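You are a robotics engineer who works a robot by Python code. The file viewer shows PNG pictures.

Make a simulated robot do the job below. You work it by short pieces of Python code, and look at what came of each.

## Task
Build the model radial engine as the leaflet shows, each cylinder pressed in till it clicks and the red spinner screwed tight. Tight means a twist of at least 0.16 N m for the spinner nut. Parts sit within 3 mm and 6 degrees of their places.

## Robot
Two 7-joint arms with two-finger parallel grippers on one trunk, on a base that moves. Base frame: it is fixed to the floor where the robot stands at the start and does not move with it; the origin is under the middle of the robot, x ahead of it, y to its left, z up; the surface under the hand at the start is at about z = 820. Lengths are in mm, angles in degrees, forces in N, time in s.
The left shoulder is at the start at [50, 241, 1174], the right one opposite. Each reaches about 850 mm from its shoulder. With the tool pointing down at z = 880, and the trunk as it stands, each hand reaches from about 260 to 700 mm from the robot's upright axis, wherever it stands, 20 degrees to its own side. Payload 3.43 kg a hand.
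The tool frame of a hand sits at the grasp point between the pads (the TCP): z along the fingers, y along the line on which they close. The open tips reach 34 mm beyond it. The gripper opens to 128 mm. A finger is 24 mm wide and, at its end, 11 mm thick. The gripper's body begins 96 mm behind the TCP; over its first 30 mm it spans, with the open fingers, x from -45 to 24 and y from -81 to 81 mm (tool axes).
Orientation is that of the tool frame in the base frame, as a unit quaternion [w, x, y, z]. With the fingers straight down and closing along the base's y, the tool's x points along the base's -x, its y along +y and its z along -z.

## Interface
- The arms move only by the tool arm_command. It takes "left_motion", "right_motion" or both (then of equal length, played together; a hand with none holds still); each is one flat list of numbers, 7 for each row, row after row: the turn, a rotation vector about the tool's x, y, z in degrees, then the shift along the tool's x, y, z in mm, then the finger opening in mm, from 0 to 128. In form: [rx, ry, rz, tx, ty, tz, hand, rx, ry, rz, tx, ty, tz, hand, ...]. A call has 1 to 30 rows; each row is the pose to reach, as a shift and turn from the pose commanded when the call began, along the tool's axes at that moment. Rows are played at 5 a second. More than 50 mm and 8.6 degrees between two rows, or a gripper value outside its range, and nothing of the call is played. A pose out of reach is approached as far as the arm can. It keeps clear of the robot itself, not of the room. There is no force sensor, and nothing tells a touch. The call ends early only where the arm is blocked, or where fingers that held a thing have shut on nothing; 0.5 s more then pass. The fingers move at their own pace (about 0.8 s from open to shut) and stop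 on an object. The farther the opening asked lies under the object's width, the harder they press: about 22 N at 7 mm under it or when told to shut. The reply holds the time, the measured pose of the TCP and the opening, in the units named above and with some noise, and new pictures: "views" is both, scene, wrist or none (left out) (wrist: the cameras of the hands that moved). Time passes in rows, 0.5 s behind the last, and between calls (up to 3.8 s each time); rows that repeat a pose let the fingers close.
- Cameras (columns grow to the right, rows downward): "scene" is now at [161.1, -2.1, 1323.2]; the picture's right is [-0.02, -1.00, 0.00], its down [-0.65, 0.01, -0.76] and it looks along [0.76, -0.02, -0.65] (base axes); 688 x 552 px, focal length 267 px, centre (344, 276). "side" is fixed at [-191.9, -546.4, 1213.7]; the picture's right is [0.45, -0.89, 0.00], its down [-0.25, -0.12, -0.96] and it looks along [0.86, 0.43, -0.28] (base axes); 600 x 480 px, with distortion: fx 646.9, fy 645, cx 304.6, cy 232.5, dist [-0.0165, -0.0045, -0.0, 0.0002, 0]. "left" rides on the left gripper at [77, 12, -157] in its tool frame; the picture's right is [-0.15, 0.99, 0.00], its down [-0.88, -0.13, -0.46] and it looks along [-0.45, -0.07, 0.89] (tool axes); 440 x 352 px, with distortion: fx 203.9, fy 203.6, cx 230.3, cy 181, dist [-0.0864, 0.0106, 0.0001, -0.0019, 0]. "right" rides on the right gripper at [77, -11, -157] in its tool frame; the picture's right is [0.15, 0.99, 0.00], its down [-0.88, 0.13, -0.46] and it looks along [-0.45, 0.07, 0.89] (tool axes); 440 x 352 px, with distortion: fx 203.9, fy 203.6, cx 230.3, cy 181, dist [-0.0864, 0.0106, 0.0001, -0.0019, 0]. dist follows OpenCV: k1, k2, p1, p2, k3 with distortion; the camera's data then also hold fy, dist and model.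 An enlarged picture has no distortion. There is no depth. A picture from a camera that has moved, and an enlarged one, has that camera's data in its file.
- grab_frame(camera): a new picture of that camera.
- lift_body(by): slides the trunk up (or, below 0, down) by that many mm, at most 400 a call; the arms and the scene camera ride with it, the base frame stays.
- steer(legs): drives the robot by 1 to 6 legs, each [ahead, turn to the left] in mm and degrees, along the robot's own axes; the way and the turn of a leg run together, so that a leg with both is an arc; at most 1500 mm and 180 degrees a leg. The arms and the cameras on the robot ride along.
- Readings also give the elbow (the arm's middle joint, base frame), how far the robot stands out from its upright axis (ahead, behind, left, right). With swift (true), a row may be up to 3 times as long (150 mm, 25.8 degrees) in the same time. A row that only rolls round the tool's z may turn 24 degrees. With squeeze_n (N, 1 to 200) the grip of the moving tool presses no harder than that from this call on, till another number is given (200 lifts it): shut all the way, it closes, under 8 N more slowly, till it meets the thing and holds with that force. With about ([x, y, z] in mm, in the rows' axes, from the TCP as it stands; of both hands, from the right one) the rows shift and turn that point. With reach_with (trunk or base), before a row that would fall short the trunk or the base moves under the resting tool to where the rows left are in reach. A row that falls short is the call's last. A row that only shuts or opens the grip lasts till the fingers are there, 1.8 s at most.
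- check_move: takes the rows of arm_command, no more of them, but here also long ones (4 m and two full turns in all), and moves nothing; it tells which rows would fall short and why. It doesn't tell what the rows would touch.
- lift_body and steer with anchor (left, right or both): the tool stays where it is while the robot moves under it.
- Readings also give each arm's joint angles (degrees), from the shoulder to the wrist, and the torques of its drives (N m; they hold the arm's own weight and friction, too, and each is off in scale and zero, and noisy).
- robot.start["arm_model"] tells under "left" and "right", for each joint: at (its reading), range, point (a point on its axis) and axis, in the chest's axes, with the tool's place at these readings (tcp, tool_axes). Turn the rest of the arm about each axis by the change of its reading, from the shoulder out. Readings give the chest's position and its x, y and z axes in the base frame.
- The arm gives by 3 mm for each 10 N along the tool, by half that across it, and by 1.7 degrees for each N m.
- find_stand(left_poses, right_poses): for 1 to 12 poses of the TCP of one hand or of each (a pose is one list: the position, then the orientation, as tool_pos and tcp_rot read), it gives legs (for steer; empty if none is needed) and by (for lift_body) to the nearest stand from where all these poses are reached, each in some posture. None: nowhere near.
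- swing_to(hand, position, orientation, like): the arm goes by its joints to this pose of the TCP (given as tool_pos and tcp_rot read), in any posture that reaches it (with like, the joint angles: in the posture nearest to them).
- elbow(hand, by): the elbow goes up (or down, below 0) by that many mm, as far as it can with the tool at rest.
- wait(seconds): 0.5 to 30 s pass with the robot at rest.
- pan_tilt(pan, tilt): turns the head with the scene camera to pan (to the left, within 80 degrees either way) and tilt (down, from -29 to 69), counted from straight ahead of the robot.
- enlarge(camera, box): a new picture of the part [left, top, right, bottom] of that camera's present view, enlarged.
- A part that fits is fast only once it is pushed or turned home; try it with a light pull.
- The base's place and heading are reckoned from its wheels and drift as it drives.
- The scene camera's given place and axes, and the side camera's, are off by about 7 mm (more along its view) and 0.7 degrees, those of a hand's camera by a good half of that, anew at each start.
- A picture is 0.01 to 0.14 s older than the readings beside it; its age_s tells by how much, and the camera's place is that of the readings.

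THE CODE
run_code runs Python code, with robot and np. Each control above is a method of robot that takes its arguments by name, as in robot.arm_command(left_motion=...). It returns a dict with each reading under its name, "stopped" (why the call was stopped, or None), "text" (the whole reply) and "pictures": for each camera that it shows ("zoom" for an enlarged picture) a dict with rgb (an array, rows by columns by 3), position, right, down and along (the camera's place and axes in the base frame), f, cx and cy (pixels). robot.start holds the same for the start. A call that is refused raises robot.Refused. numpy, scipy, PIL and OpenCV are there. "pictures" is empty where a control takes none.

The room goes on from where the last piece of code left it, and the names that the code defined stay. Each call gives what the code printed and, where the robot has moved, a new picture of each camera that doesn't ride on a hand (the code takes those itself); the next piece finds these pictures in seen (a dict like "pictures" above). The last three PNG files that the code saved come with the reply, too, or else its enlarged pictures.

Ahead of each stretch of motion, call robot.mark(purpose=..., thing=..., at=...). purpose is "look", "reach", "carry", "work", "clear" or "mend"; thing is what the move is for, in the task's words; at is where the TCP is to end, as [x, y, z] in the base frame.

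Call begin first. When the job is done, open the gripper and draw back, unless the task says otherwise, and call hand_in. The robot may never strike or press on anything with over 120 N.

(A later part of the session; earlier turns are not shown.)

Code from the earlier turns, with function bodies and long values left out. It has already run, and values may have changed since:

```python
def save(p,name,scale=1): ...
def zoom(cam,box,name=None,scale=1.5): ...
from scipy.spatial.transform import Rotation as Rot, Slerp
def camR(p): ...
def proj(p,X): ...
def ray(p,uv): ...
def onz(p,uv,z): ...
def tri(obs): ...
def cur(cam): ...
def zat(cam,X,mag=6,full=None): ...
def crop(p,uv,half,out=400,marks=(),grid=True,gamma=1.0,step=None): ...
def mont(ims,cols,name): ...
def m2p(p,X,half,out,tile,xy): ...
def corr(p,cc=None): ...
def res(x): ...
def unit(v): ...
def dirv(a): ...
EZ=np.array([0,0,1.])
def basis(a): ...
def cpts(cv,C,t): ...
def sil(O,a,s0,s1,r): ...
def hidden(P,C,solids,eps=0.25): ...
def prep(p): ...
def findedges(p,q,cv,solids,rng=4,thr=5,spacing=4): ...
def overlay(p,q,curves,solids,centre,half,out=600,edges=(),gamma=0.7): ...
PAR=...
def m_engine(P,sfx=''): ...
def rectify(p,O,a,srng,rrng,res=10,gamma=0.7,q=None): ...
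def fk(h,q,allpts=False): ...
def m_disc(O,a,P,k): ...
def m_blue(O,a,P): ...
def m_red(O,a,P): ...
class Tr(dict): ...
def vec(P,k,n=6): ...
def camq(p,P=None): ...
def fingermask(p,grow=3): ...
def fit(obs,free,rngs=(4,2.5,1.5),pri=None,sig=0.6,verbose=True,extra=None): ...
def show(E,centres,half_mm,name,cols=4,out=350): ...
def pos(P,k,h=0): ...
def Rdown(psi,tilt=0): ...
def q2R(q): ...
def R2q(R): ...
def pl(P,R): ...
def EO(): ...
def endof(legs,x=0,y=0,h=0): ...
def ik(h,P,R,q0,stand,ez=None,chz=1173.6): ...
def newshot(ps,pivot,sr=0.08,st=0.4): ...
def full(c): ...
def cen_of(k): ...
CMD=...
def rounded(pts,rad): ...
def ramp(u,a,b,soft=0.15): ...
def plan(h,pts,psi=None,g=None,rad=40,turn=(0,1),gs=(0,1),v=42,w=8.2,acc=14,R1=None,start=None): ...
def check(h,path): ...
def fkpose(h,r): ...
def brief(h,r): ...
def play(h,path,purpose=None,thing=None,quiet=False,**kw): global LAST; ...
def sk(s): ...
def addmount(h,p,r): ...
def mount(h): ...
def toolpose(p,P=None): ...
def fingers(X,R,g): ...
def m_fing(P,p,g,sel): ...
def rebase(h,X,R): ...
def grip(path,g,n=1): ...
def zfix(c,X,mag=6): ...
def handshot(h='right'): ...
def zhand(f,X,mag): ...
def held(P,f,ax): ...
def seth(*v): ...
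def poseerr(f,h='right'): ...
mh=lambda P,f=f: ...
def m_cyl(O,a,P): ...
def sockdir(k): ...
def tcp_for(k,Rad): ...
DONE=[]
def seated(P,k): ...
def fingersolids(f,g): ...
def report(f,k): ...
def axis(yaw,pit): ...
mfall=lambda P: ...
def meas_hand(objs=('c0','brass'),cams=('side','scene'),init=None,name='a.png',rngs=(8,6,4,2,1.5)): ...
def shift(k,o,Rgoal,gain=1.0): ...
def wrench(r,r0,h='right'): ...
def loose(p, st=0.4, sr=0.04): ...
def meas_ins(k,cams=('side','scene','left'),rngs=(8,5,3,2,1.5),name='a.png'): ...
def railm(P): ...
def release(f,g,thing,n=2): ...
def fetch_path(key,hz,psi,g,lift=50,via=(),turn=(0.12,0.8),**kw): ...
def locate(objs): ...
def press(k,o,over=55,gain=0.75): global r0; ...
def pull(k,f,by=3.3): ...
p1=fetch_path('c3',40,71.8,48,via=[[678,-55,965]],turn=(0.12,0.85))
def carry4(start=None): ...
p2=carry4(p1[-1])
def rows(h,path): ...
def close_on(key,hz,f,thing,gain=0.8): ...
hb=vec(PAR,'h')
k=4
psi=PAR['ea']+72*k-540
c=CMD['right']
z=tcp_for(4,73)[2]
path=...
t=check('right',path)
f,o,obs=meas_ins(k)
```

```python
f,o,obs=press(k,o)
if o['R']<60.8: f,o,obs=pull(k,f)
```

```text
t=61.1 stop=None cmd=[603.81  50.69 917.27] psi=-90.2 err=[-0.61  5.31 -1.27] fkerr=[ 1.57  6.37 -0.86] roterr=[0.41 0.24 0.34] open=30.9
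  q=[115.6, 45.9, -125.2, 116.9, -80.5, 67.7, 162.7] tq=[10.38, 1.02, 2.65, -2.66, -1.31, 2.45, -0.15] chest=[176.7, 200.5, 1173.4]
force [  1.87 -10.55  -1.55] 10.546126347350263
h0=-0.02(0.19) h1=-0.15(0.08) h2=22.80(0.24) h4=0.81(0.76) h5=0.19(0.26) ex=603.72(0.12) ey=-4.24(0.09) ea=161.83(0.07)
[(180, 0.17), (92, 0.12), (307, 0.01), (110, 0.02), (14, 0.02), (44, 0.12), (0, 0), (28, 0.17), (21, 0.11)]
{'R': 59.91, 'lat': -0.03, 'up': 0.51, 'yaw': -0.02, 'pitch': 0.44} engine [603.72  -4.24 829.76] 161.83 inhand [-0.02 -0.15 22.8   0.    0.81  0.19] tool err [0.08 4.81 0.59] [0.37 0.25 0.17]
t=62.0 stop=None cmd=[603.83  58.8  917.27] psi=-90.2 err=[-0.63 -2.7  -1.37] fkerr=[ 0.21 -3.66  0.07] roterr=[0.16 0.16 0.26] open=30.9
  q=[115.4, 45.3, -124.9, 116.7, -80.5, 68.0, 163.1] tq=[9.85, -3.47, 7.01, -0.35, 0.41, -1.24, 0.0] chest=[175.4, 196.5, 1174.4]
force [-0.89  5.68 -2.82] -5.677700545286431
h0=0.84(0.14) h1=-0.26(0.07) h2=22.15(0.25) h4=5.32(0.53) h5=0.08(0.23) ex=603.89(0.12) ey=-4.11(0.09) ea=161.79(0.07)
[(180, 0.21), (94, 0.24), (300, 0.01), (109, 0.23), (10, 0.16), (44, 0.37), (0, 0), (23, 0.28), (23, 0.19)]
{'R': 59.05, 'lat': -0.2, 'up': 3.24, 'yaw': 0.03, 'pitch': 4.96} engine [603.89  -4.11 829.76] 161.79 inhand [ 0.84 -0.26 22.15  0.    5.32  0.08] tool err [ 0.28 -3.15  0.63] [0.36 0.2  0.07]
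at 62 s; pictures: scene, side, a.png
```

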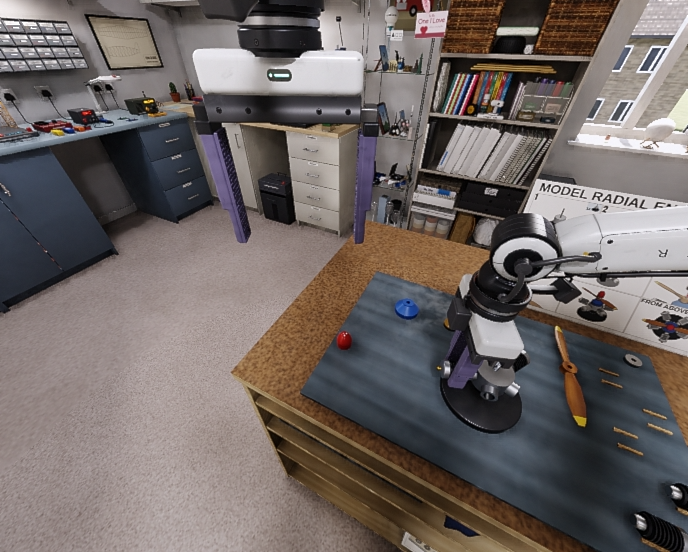

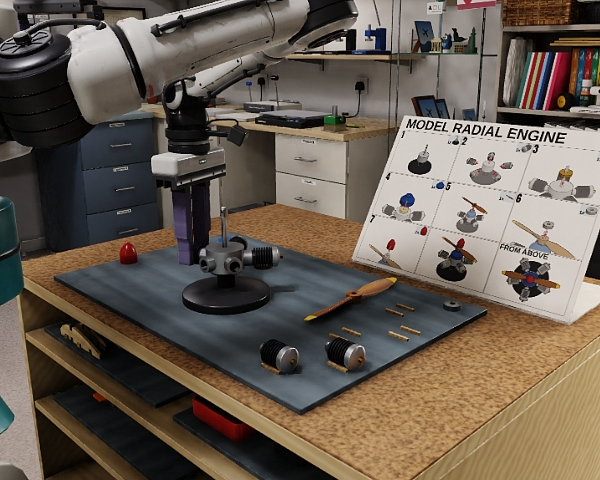

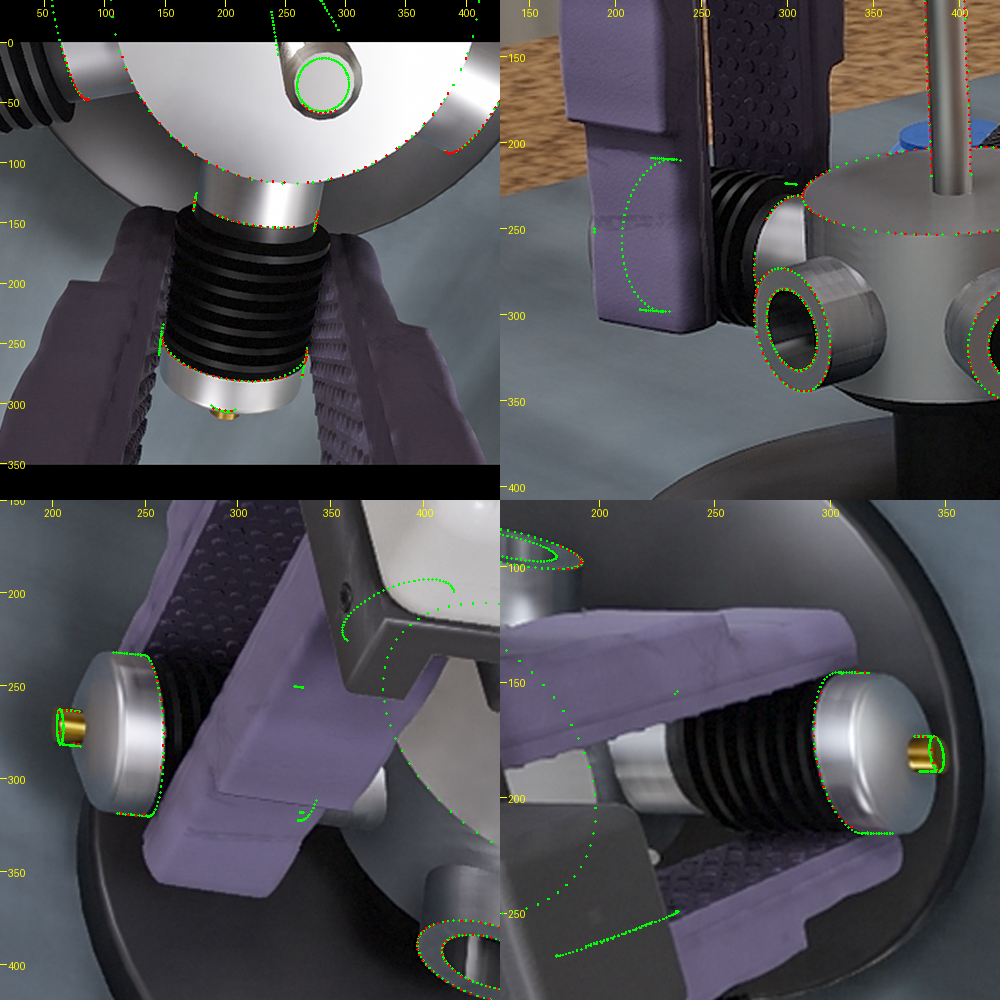

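```python
def meas_ins(k,cams=('side','scene','left'),rngs=(8,5,3,2,1.5),name='a.png'):
    f=handshot(); mh=lambda P:m_cyl(*held(P,f,(1,0,0)),P); O=held(PAR,f,(1,0,0))[0]; S=EO()+EZ*PAR['sockh']+sockdir(k)*41
    oc=sum([m_cyl(*seated(PAR,j),PAR)[1] for j in DONE],[]); fs=fingersolids(f,32)
    pe=zhand(f,EO()+EZ*80+sockdir(k)*8,2.2); pc=zhand(f,O-sockdir(k)*8,3.8); px=[zfix(c,S+EZ*10,4.5 if c!='left' else 5) for c in cams]
    mk=lambda:[(pe,m_engine,oc+mh(PAR)[1]),(pc,m_engine,oc+mh(PAR)[1])]+[(p,m_engine,oc+fs+mh(PAR)[1]) for p in px]+[(pc,mh,oc+m_engine(PAR)[1])]+[(p,mh,oc+fs+m_engine(PAR)[1]) for p in px]
    fr=sk(f['shot'])+['h0','h1','h2','h4','h5','ex','ey','ea']+sum([loose(p) for p in px],[])
    fit(mk()[:2],sk(f['shot']),(10,6,4,2),verbose=False); E,sd=fit(mk(),fr,(3.5,2.5,2,1.5))
    n=len(px); both=lambda P:tuple(a+b for a,b in zip(m_engine(P),mh(P)))
    if name: show([(E[1+i][0],both,None,E[1+i][3]+E[2+n+i][3]) for i in range(n+1)],[S+sockdir(k)*10]*(n+1),52,name,2,500)
    return f,report(f,k),mk()
seth(-0.3,-0.1,23.2,0,0,0)
f,o,obs=meas_ins(k)
```

```text
h0=-0.33(0.10) h1=-0.01(0.08) h2=23.22(0.16) h4=0.39(0.32) h5=0.46(0.26) ex=603.94(0.12) ey=-4.10(0.09) ea=161.81(0.07)
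[(184, 0.23), (105, 0.25), (308, 0.01), (107, 0.02), (18, 0.23), (51, 0.26), (3, 0.46), (31, 0.24), (25, 0.04)]
{'R': 60.21, 'lat': 0.26, 'up': -0.04, 'yaw': -0.38, 'pitch': 0.03} engine [603.94  -4.1  829.76] 161.81 inhand [-0.33 -0.01 23.22  0.    0.39  0.46] tool err [ 0.27 -3.17  0.64] [0.36 0.15 0.08]
at 62 s; pictures: a.png
```

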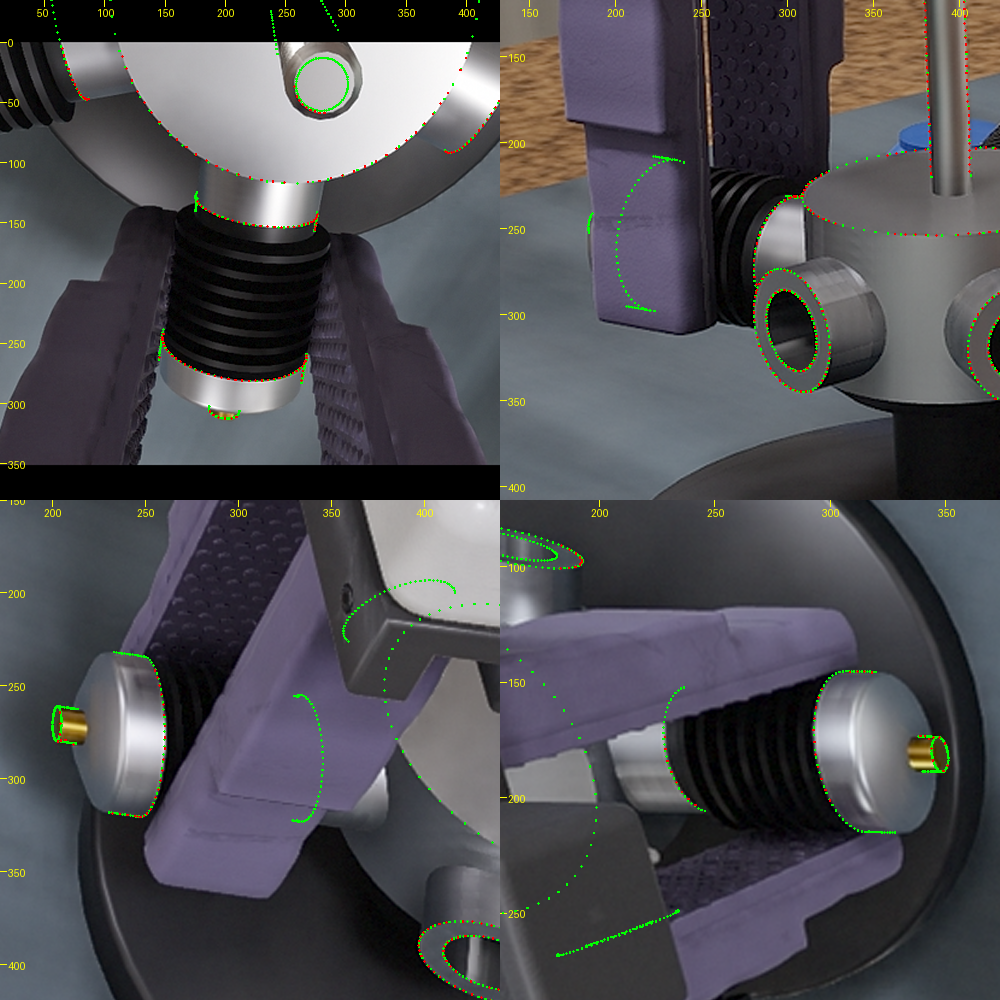

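```python
DONE.append(4)
mkp=lambda:fetch_path('c1',39.5,71.8,48,via=[[538,48,965]],turn=(0.08,0.9),w=8.4)
p1=mkp(); t=check('right',p1); print(len(p1),t); assert len(p1)<=30 and t.startswith('every')
release(f,46,'cylinder')
r=play('right',mkp(),'reach','cylinder')
f,obs=locate(['prop','washer','c1','c0'])
r=close_on('c1',38.5,f,'cylinder')
f=meas_hand(('prop','c0'),cams=('side',),init=pos(PAR,'c1',16))
```

```text
27 every row is in reach
t=68.6 stop=None cmd=[ 479.85 -262.02  869.26] psi=71.8 err=[ 0.35  1.22 -3.96] fkerr=[ 0.14  2.03 -2.56] roterr=[ 0.12  0.23 -0.03] open=48.9
  q=[107.9, 117.7, -116.0, 123.4, -102.2, 86.4, -54.8] tq=[0.51, -2.54, 5.83, 0.36, -0.01, -0.05, -0.06] chest=[175.7, 199.1, 1174.4]

[(88, 0.23), (96, 0.25)]
tool err [ 0.5   1.02 -1.47] [-0.    0.11 -0.15]
correction [-0.5  -1.02  0.47]
t=69.7 stop=None cmd=[ 479.45 -262.83  869.63] psi=71.8 err=[ 1.45 -0.27 -2.23] fkerr=[ 0.3   1.25 -3.  ] roterr=[0.21 0.29 0.06] open=30.8
  q=[107.8, 117.7, -115.9, 123.1, -102.1, 86.4, -55.2] tq=[0.97, -4.28, 6.73, 0.04, -0.39, -0.52, 0.02] chest=[175.5, 199.1, 1174.4]
h0=0.24(0.07) h1=-0.02(0.05) h2=21.73(0.09) h4=-0.06(0.28) h5=-0.24(0.14)
[(84, 0.21), (78, 0.19)]
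tool err [ 0.13  0.84 -2.23] [0.13 0.18 0.03]
at 70 s; pictures: scene, side, a.png
```

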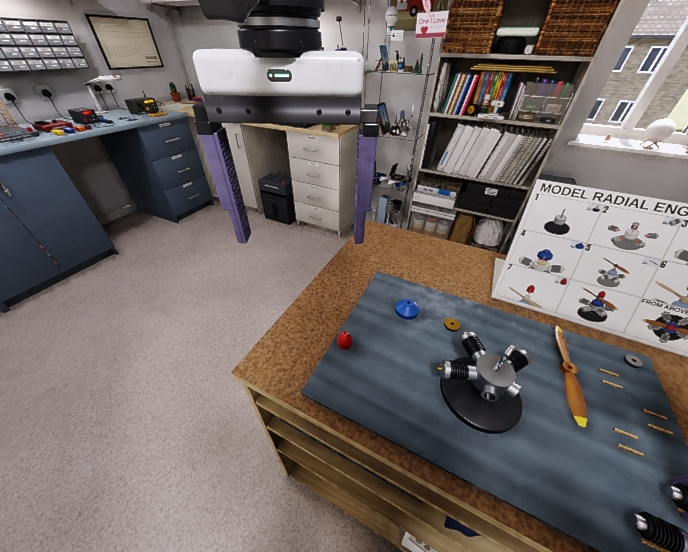

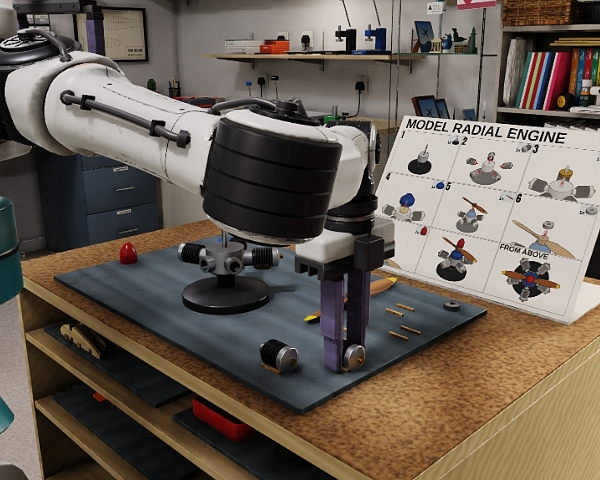

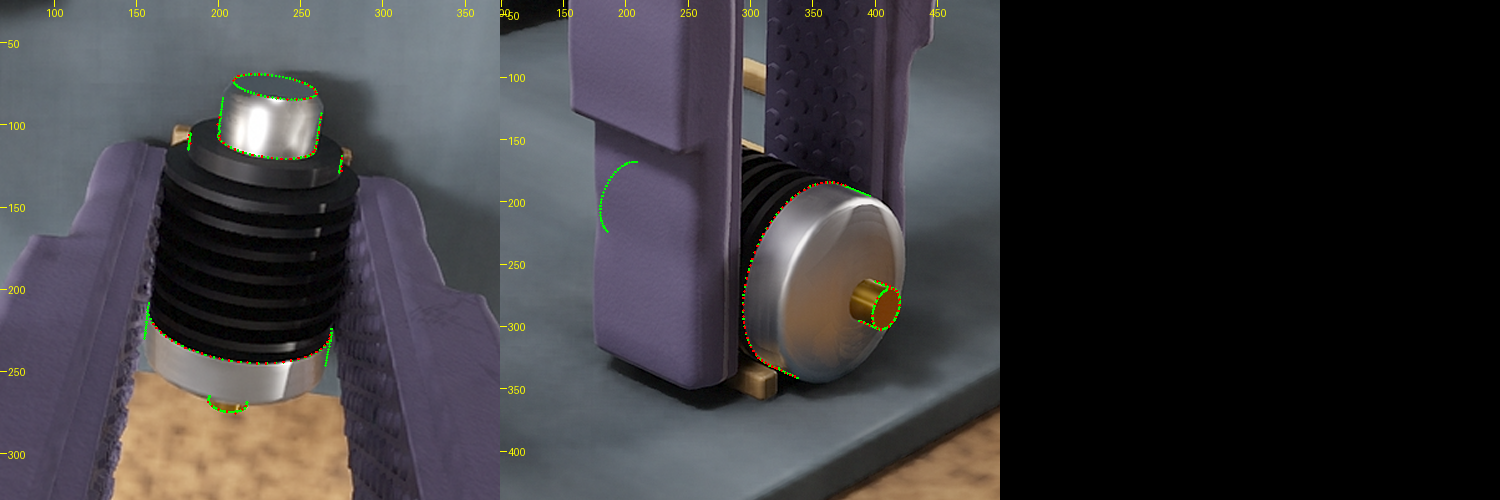

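```python
k=0; psi=PAR['ea']-180; c=CMD['right']; z=tcp_for(k,73)[2]
path=plan('right',[np.r_[c['P'][:2],z+4],tcp_for(k,100),tcp_for(k,73)],psi=psi,R1=Rdown(psi),rad=[18,24],turn=(0.12,0.9),v=30,w=8,acc=7)
t=check('right',path); print(len(path),t); assert t.startswith('every')
r=play('right',path,'carry','cylinder')
f,o,obs=meas_ins(k)
```

```text
20 every row is in reach
t=74.1 stop=None cmd=[534.35  18.74 916.48] psi=-18.2 err=[ 0.05  1.16 -1.38] fkerr=[-0.19  0.3  -1.99] roterr=[0.15 0.21 0.13] open=31.0
  q=[107.5, 60.8, -115.0, 133.3, -90.2, 77.2, 97.7] tq=[7.75, -2.17, 5.31, -0.51, -0.1, 0.04, 0.01] chest=[174.9, 198.1, 1174.7]
h0=0.27(0.08) h1=-0.13(0.05) h2=21.73(0.14) h4=-0.15(0.22) h5=-0.06(0.13) ex=603.95(0.12) ey=-4.06(0.09) ea=161.84(0.08)
[(182, 0.23), (63, 0.23), (240, 0.01), (17, 0.18), (111, 0.21), (86, 0.24), (42, 0.19), (42, 0.02), (21, 0.02)]
{'R': 72.25, 'lat': -0.54, 'up': -0.67, 'yaw': 0.13, 'pitch': -0.3} engine [603.95  -4.06 829.76] 161.84 inhand [ 0.27 -0.13 21.73  0.   -0.15 -0.06] tool err [ 0.85  0.12 -0.54] [0.07 0.14 0.09]
at 74 s; pictures: scene, side, a.png
```

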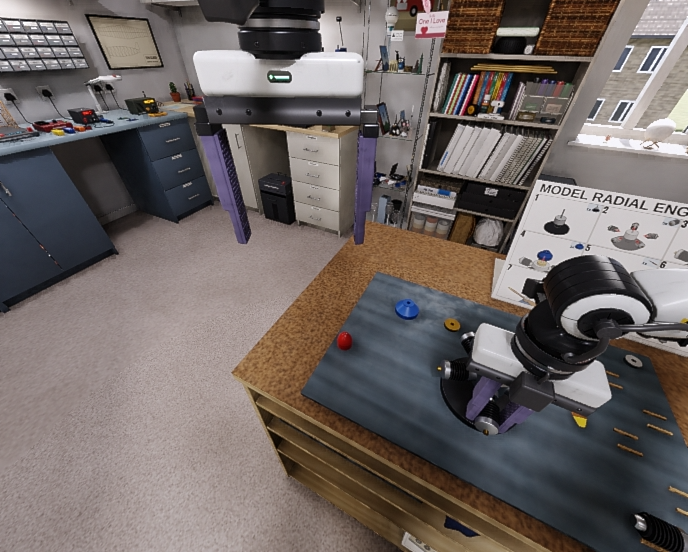

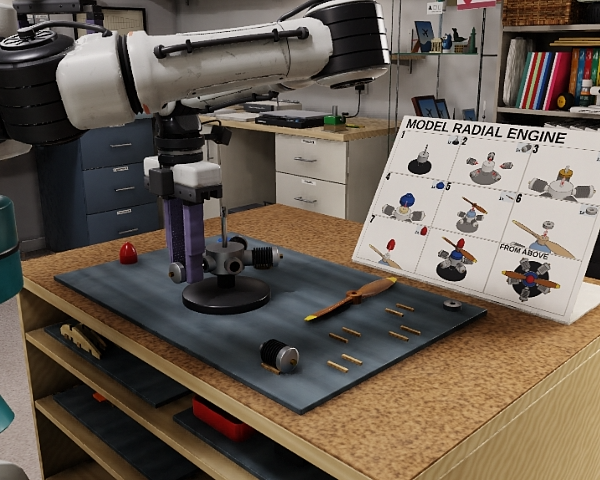

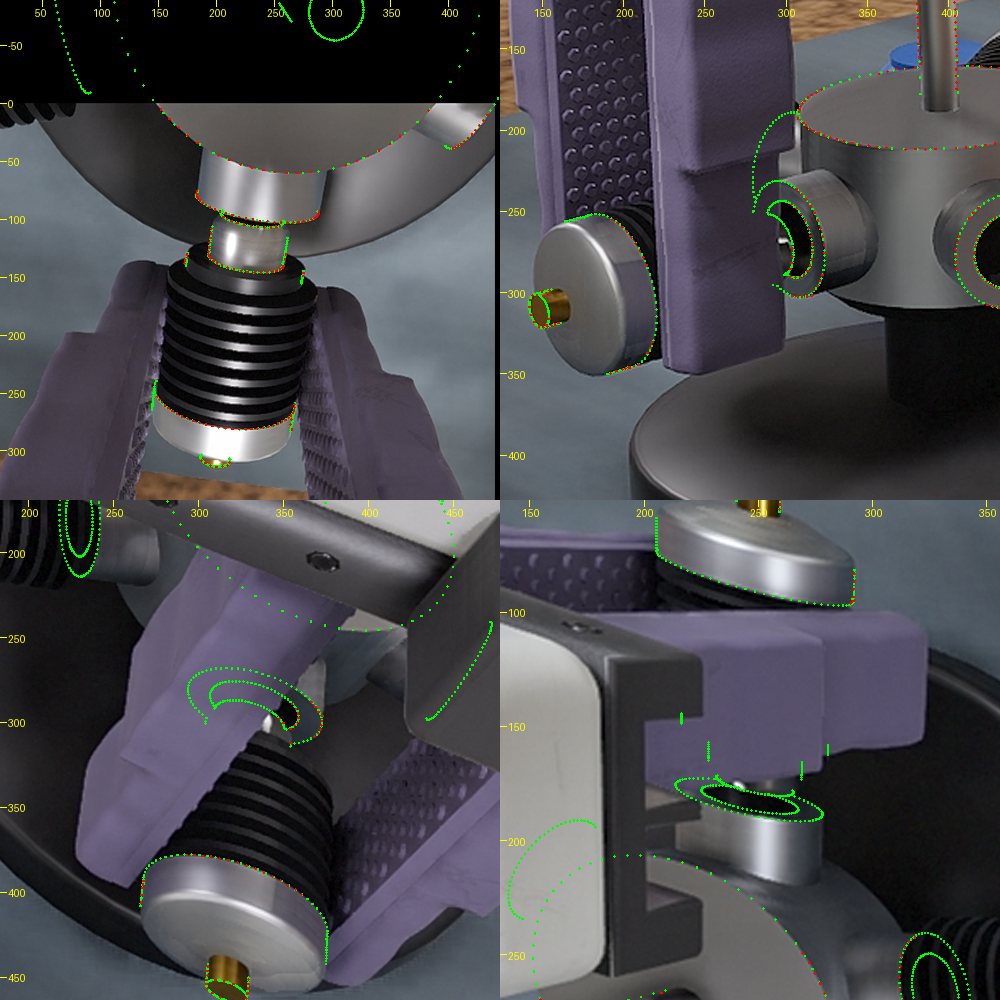

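```python
f,o,obs=press(k,o,over=54.5)
if o['R']<60.8: f,o,obs=pull(k,f)
```

```text
t=75.9 stop=None cmd=[551.09  12.82 916.99] psi=-18.2 err=[-4.49  2.38 -1.39] fkerr=[-4.99  2.92 -1.53] roterr=[0.09 0.57 0.24] open=31.0
  q=[107.3, 61.2, -114.7, 130.7, -89.3, 77.4, 94.5] tq=[9.17, 0.18, 5.63, -3.8, -2.3, 0.99, -0.08] chest=[174.5, 199.5, 1174.8]
force [ 7.72 -5.89 -1.13] 9.173805194249246
h0=0.26(0.09) h1=-0.24(0.08) h2=21.84(0.17) h4=0.22(0.33) h5=-0.18(0.21) ex=603.93(0.14) ey=-4.13(0.10) ea=161.79(0.09)
[(172, 0.24), (102, 0.25), (191, 0.02), (14, 0.27), (71, 0.03), (48, 0.32), (42, 0.19), (39, 0.23), (19, 0.21)]
{'R': 60.16, 'lat': -0.19, 'up': -0.07, 'yaw': 0.42, 'pitch': -0.45} engine [603.93  -4.13 829.76] 161.79 inhand [ 0.26 -0.24 21.84  0.    0.22 -0.18] tool err [-4.37  1.65 -0.26] [0.1  0.67 0.23]
t=76.9 stop=None cmd=[543.52  15.31 916.99] psi=-18.2 err=[ 3.08 -0.11 -1.49] fkerr=[ 3.01 -0.94 -1.16] roterr=[ 0.04  0.23 -0.  ] open=31.0
  q=[107.2, 61.2, -114.5, 131.1, -89.6, 77.5, 95.2] tq=[7.68, -0.93, 5.17, 1.0, 0.86, 0.6, -0.02] chest=[176.3, 197.4, 1175.4]
force [-4.25 -1.57  4.23] -3.547932413063778
h0=0.23(0.09) h1=-0.24(0.08) h2=21.76(0.17) h4=0.24(0.32) h5=-0.15(0.22) ex=603.98(0.14) ey=-4.15(0.10) ea=161.79(0.09)
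[(172, 0.21), (100, 0.2), (190, 0.02), (13, 0.24), (75, 0.23), (46, 0.27), (41, 0.1), (40, 0.17), (17, 0.27)]
{'R': 60.18, 'lat': -0.19, 'up': -0.12, 'yaw': 0.26, 'pitch': -0.07} engine [603.98  -4.15 829.76] 161.79 inhand [ 0.23 -0.24 21.76  0.    0.24 -0.15] tool err [ 3.14 -0.74 -0.56] [0.01 0.32 0.08]
at 77 s; pictures: scene, side, a.png
```

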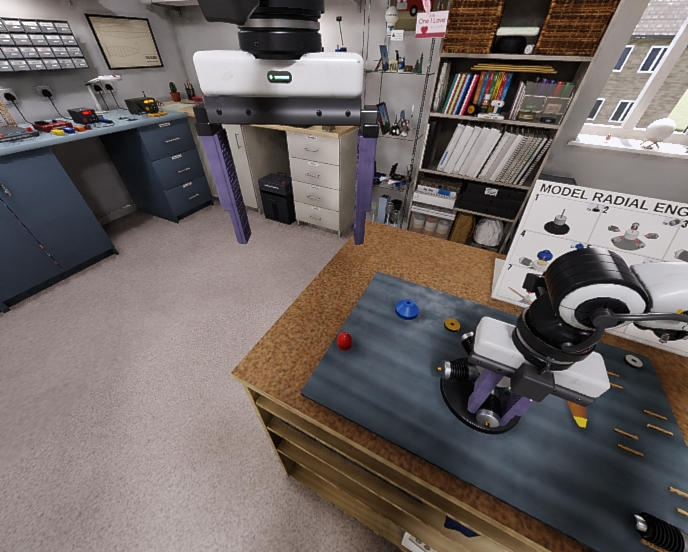

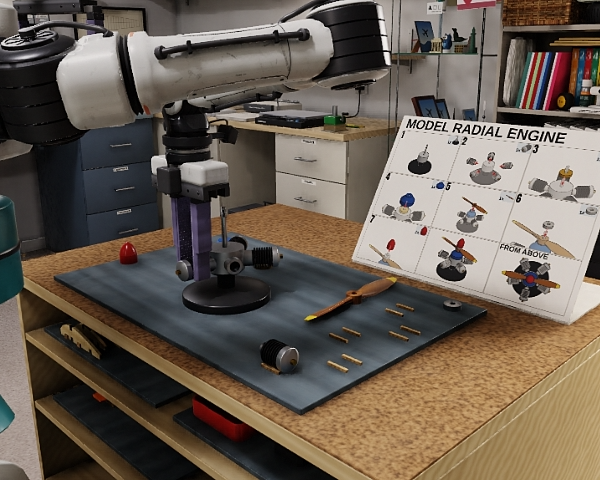

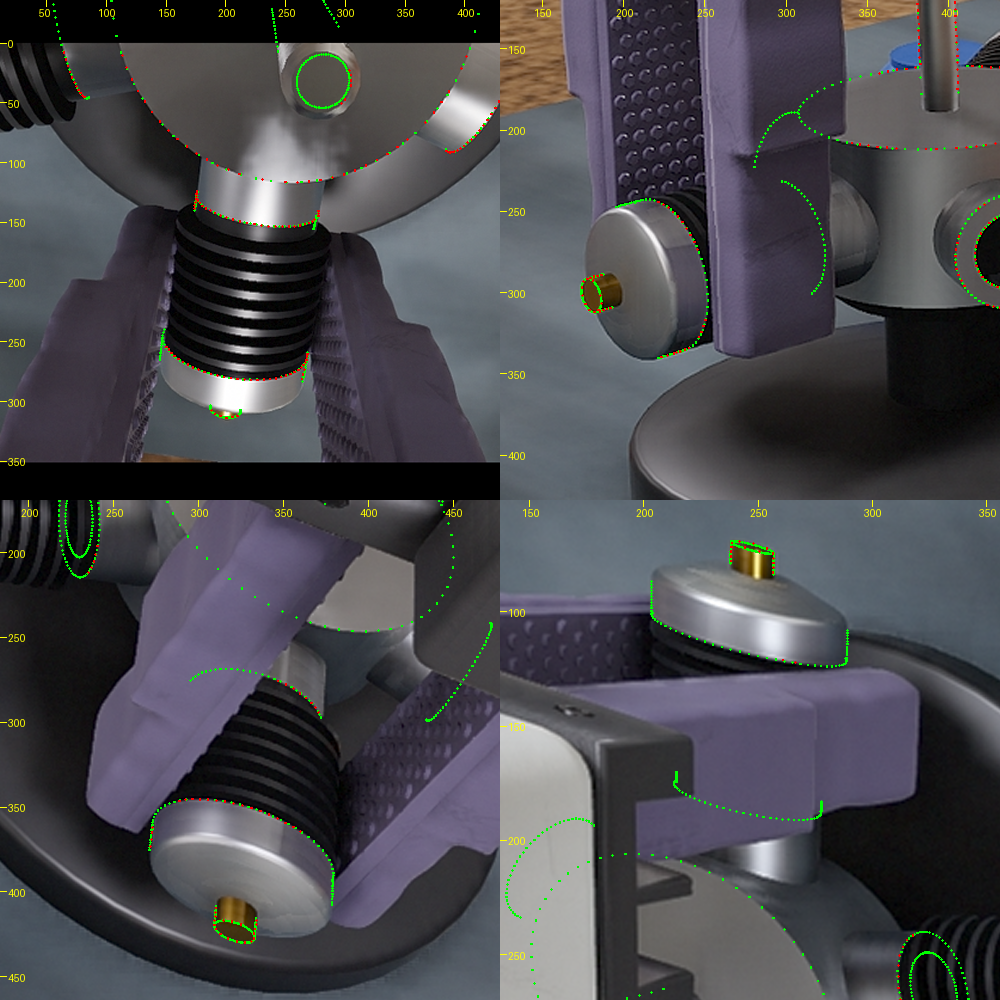

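```python
DONE.append(0)
mkp=lambda:fetch_path('c0',40,71.8,48,turn=(0.14,0.88))
p1=mkp(); t=check('right',p1); print(len(p1),t); assert len(p1)<=30 and t.startswith('every')
release(f,46,'cylinder')
r=play('right',mkp(),'reach','cylinder')
f,obs=locate(['prop','eng','c0'])
r=close_on('c0',38.7,f,'cylinder')
f=handshot(); seth(0,0,22.7,0,0,0); mh=lambda P:m_cyl(*held(P,f,(1,0,0)),P); O=held(PAR,f,(1,0,0))[0]
E,sd=fit([(zhand(f,O,3.5),mh)],['h0','h1','h2','h5'],(6,4,2,1.5)); show(E,[O],42,'a.png',1,500)
```

```text
19 every row is in reach
t=81.8 stop=None cmd=[ 438.09 -190.43  869.76] psi=71.8 err=[ 0.51  1.23 -0.26] fkerr=[ 0.2  -0.05  0.02] roterr=[ 0.03  0.16 -0.19] open=49.0
  q=[102.0, 120.0, -115.7, 139.9, -105.5, 85.0, -40.7] tq=[-0.24, -1.39, 4.72, 0.87, 0.01, -0.05, -0.04] chest=[175.6, 198.1, 1175.4]

[(81, 0.2)]
tool err [0.14 0.3  0.62] [-0.06  0.26 -0.21]
correction [-0.14 -0.3  -1.92]
t=83.0 stop=None cmd=[ 437.97 -190.67  868.22] psi=71.8 err=[-0.67  0.27 -0.62] fkerr=[ 0.13  0.38 -0.09] roterr=[ 0.03  0.16 -0.03] open=31.0
  q=[103.8, 120.4, -117.3, 139.8, -106.1, 85.7, -41.1] tq=[-0.16, -2.11, 4.53, 0.91, 0.06, 0.01, -0.04] chest=[175.6, 198.1, 1175.6]
h0=-0.39(0.14) h1=-0.08(0.09) h2=23.20(0.33) h5=-0.19(0.22)
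[(76, 0.1)]
at 83 s; pictures: scene, side, a.png
```

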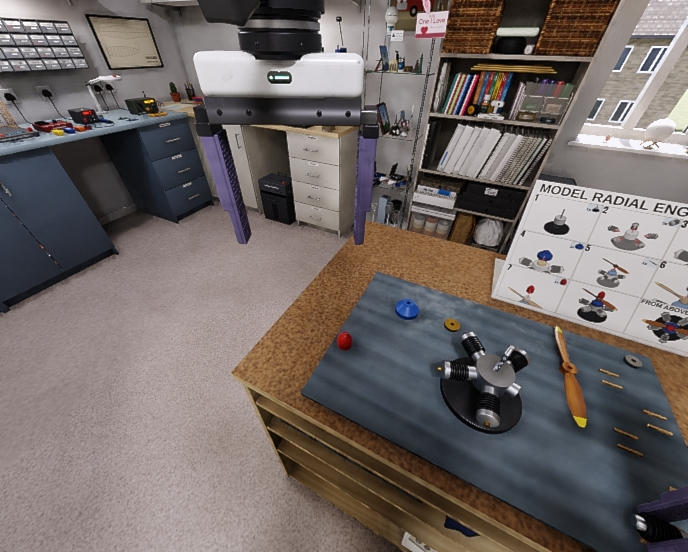

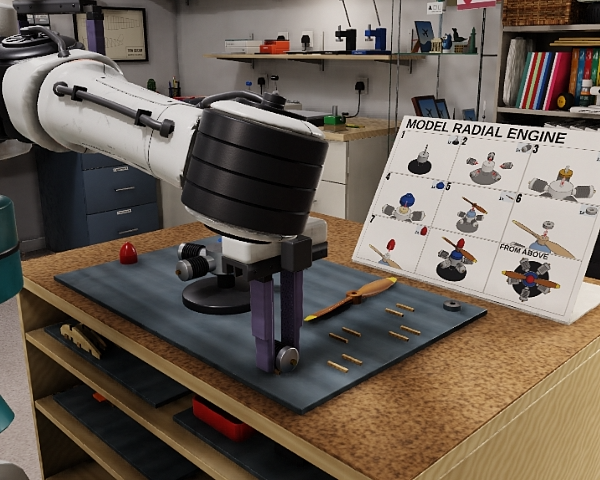

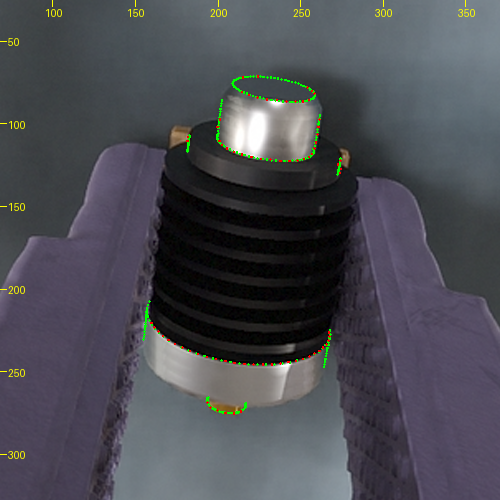

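```python
k=1; psi=PAR['ea']+72-180; c=CMD['right']
path=plan('right',[c['P']+[0,0,30],tcp_for(k,110),tcp_for(k,73)],psi=psi,R1=Rdown(psi),rad=[18,30],turn=(0.15,0.85),v=26,w=8,acc=6)
r=play('right',path,'carry','cylinder')
f,o,obs=meas_ins(k)
```

```text
t=85.9 stop=None cmd=[561.15 -62.79 917.96] psi=53.8 err=[ 0.35 -1.41 -3.16] fkerr=[ 1.45 -0.56 -2.15] roterr=[ 0.05 -0.1   0.31] open=31.0
  q=[103.9, 76.7, -110.3, 128.2, -91.6, 82.5, 6.0] tq=[6.72, -1.59, 5.91, -0.49, -0.04, -0.12, -0.08] chest=[175.5, 198.1, 1175.6]
h0=-0.28(0.08) h1=-0.09(0.05) h2=23.01(0.15) h4=0.19(0.22) h5=-0.19(0.12) ex=603.90(0.14) ey=-4.21(0.12) ea=161.80(0.07)
[(186, 0.2), (69, 0.23), (81, 0.02), (193, 0.23), (173, 0.24), (92, 0.23), (44, 0.22), (35, 0.28), (16, 0.29)]
{'R': 72.34, 'lat': 1.69, 'up': -1.1, 'yaw': 0.33, 'pitch': 0.39} engine [603.9   -4.21 829.76] 161.8 inhand [-0.28 -0.09 23.01  0.    0.19 -0.19] tool err [ 1.74 -0.8  -1.46] [ 0.23 -0.03  0.16]
at 86 s; pictures: scene, side, a.png
```

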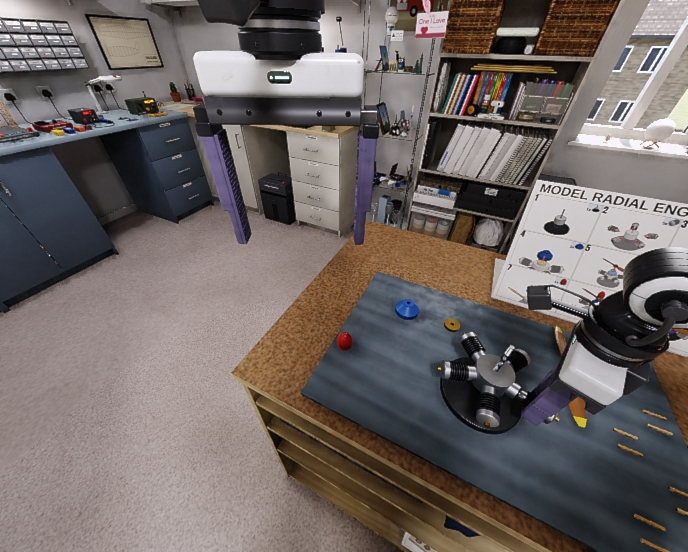

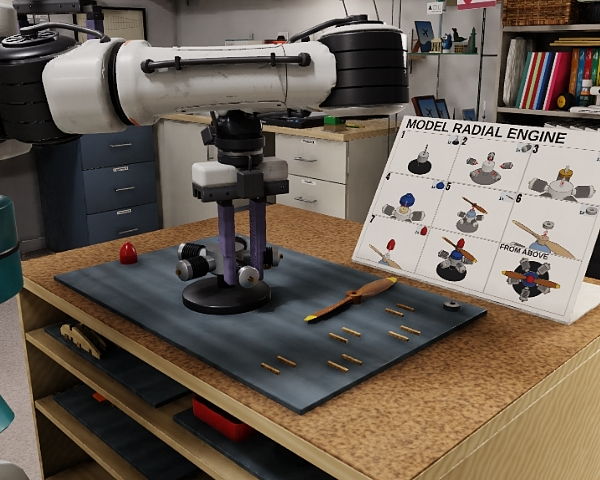

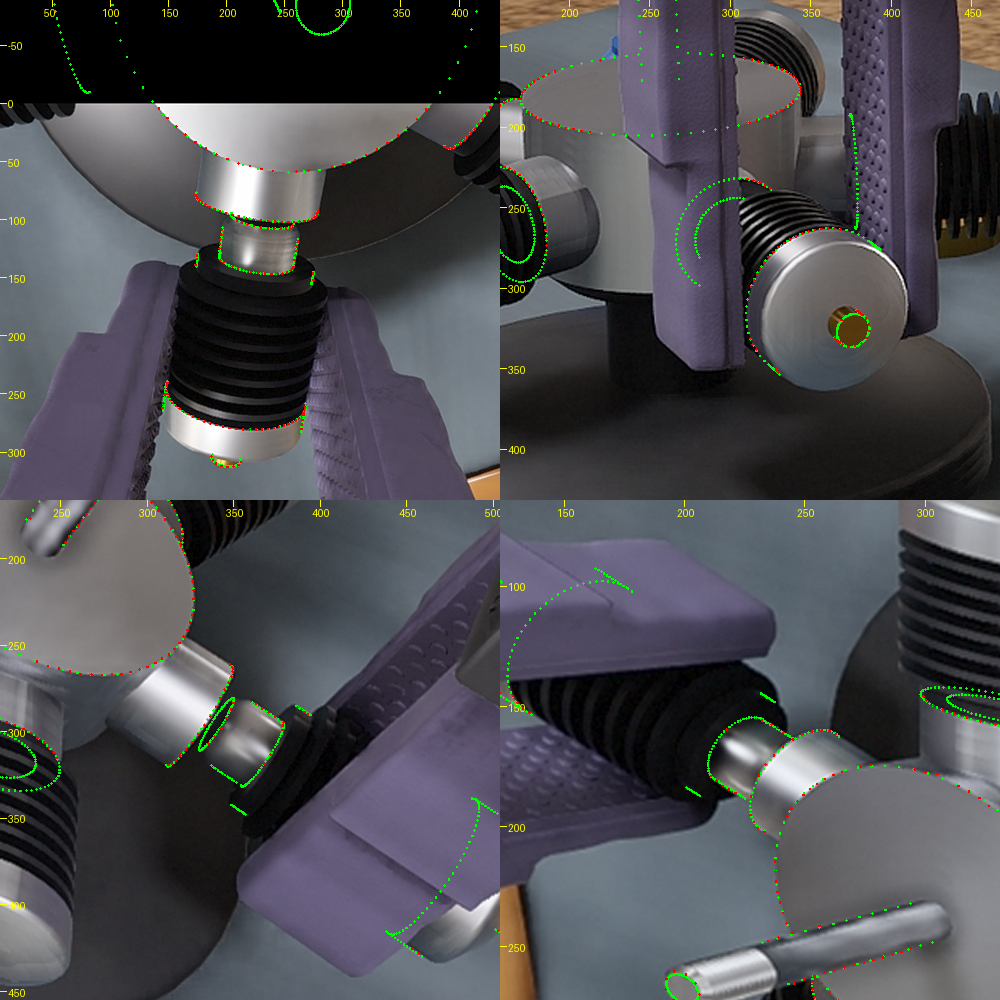

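```python
r=play('right',plan('right',[CMD['right']['P']+shift(k,o,70.5,0.8)],v=6,acc=3),'carry','cylinder')
f,o,obs=meas_ins(k)
if np.hypot(o['lat'],o['up'])<1.4:
    f,o,obs=press(k,o,over=54.5,gain=0.65)
    if o['R']<60.8: f,o,obs=pull(k,f)
```

```text
t=86.8 stop=None cmd=[561.14 -60.51 918.83] psi=53.8 err=[-0.54 -0.99 -1.23] fkerr=[ 0.84 -0.95 -1.11] roterr=[ 0.05 -0.1   0.31] open=31.0
  q=[109.9, 76.0, -115.7, 128.7, -90.3, 81.9, 6.6] tq=[6.43, -3.04, 5.8, -0.6, 0.08, -0.04, -0.05] chest=[176.2, 197.8, 1171.8]
h0=-0.39(0.08) h1=-0.07(0.05) h2=23.20(0.14) h4=0.08(0.22) h5=-0.10(0.13) ex=603.97(0.15) ey=-4.14(0.12) ea=161.79(0.08)
[(182, 0.18), (69, 0.24), (81, 0.01), (189, 0.24), (171, 0.24), (92, 0.23), (42, 0.23), (38, 0.27), (19, 0.29)]
{'R': 71.31, 'lat': -0.85, 'up': 1.12, 'yaw': 0.31, 'pitch': 0.25} engine [603.97  -4.14 829.76] 161.79 inhand [-0.39 -0.07 23.2   0.    0.08 -0.1 ] tool err [ 0.39 -0.55  0.14] [ 0.15 -0.08  0.21]
at 87 s; pictures: scene, side, a.png
```

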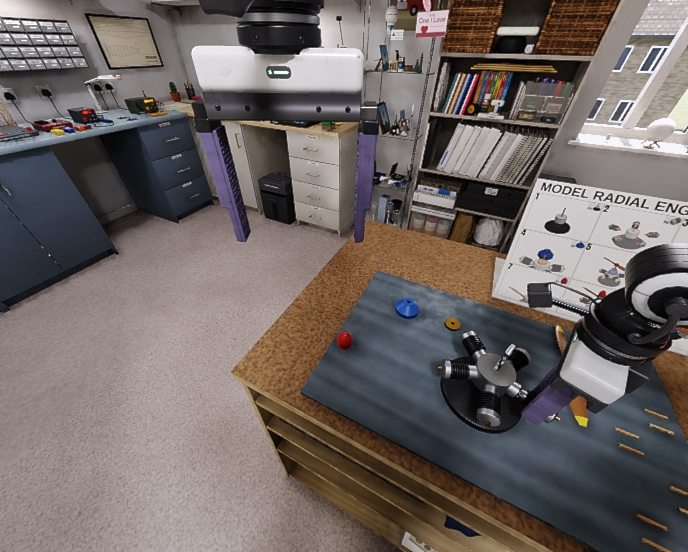

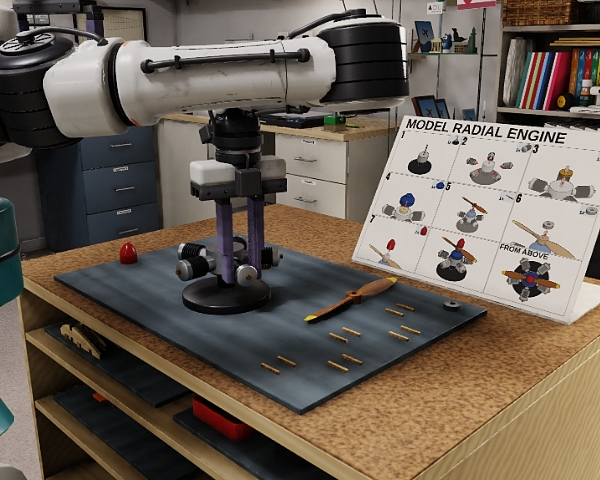

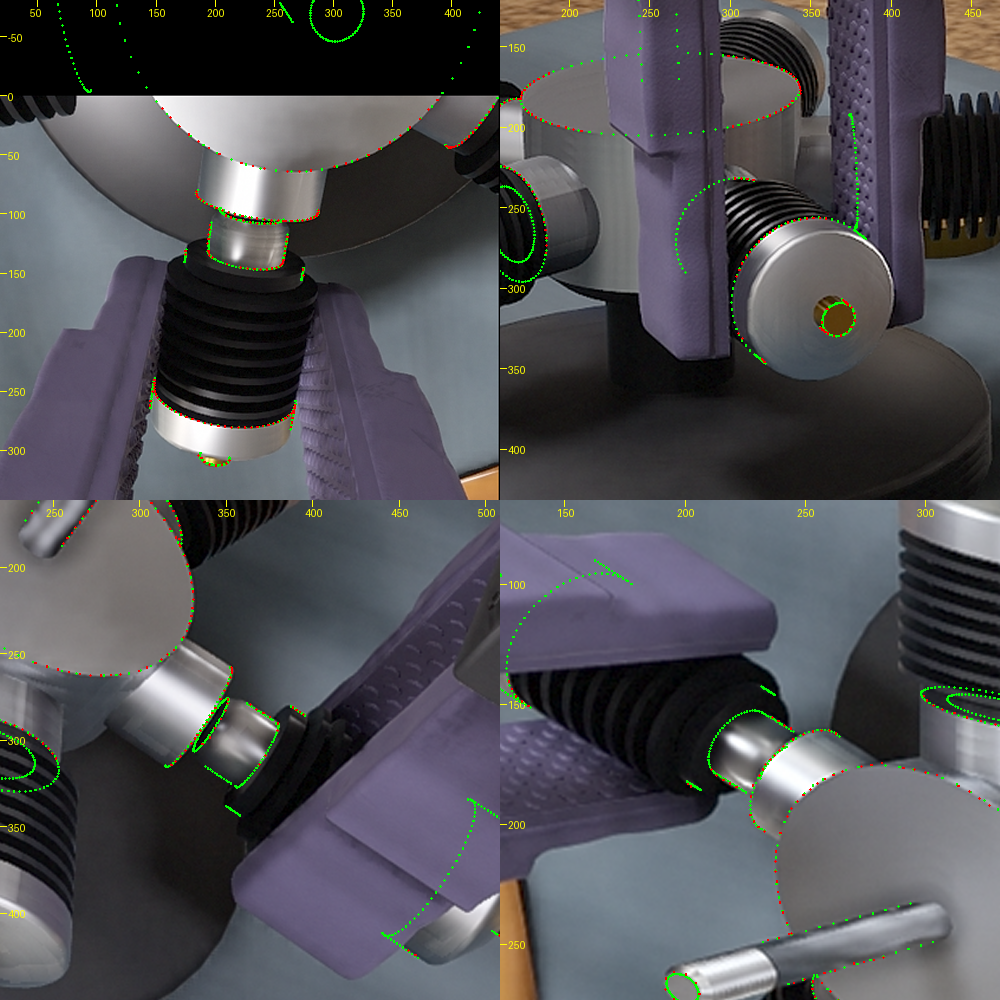

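```python
f,o,obs=press(k,o,over=54.5,gain=0.65)
if o['R']<60.8: f,o,obs=pull(k,f)
```

```text
t=88.5 stop=None cmd=[571.52 -47.26 918.1 ] psi=53.8 err=[-3.22 -4.84 -0.3 ] fkerr=[-3.35 -5.1  -2.02] roterr=[-0.46  0.66  0.06] open=31.0
  q=[108.8, 72.1, -115.2, 126.4, -89.3, 81.7, 8.2] tq=[9.47, -5.24, 10.09, -0.79, -0.03, -3.84, 0.09] chest=[174.4, 197.0, 1171.8]
force [ 7.42 12.57  1.68] 14.524261579170613
h0=-0.61(0.10) h1=0.07(0.07) h2=23.43(0.16) h4=0.57(0.31) h5=0.45(0.21) ex=604.27(0.16) ey=-3.85(0.14) ea=161.84(0.08)
[(191, 0.23), (110, 0.25), (82, 0.27), (197, 0.26), (157, 0.22), (54, 0.23), (43, 0.01), (22, 0.47), (9, 0.22)]
{'R': 60.32, 'lat': 0.39, 'up': -0.3, 'yaw': -0.48, 'pitch': -0.35} engine [604.27  -3.85 829.76] 161.84 inhand [-0.61  0.07 23.43  0.    0.57  0.45] tool err [-2.1  -4.62 -0.07] [-0.6   0.73  0.02]
t=89.4 stop=None cmd=[566.64 -53.94 918.1 ] psi=53.8 err=[ 1.46  1.74 -0.3 ] fkerr=[ 1.44  2.43 -1.67] roterr=[-0.21  0.41  0.06] open=31.0
  q=[108.8, 73.2, -115.0, 127.2, -89.8, 81.4, 7.9] tq=[7.82, -1.7, 5.81, -0.24, 0.09, 0.78, -0.11] chest=[175.8, 198.8, 1171.8]
force [-1.73 -3.    5.07] -3.4426729863666115
h0=-0.36(0.11) h1=-0.01(0.06) h2=23.06(0.17) h4=0.23(0.35) h5=0.43(0.19) ex=604.12(0.16) ey=-3.93(0.13) ea=161.89(0.09)
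[(189, 0.24), (110, 0.24), (85, 0.02), (48, 0.42), (166, 0.23), (58, 0.17), (45, 0.05), (4, 0.35), (10, 0.26)]
{'R': 60.11, 'lat': 0.3, 'up': -0.1, 'yaw': -0.39, 'pitch': 0.06} engine [604.12  -3.93 829.76] 161.89 inhand [-0.36 -0.01 23.06  0.    0.23  0.43] tool err [ 2.43  1.7  -0.42] [-0.09  0.15  0.13]
at 89 s; pictures: scene, side, a.png
```

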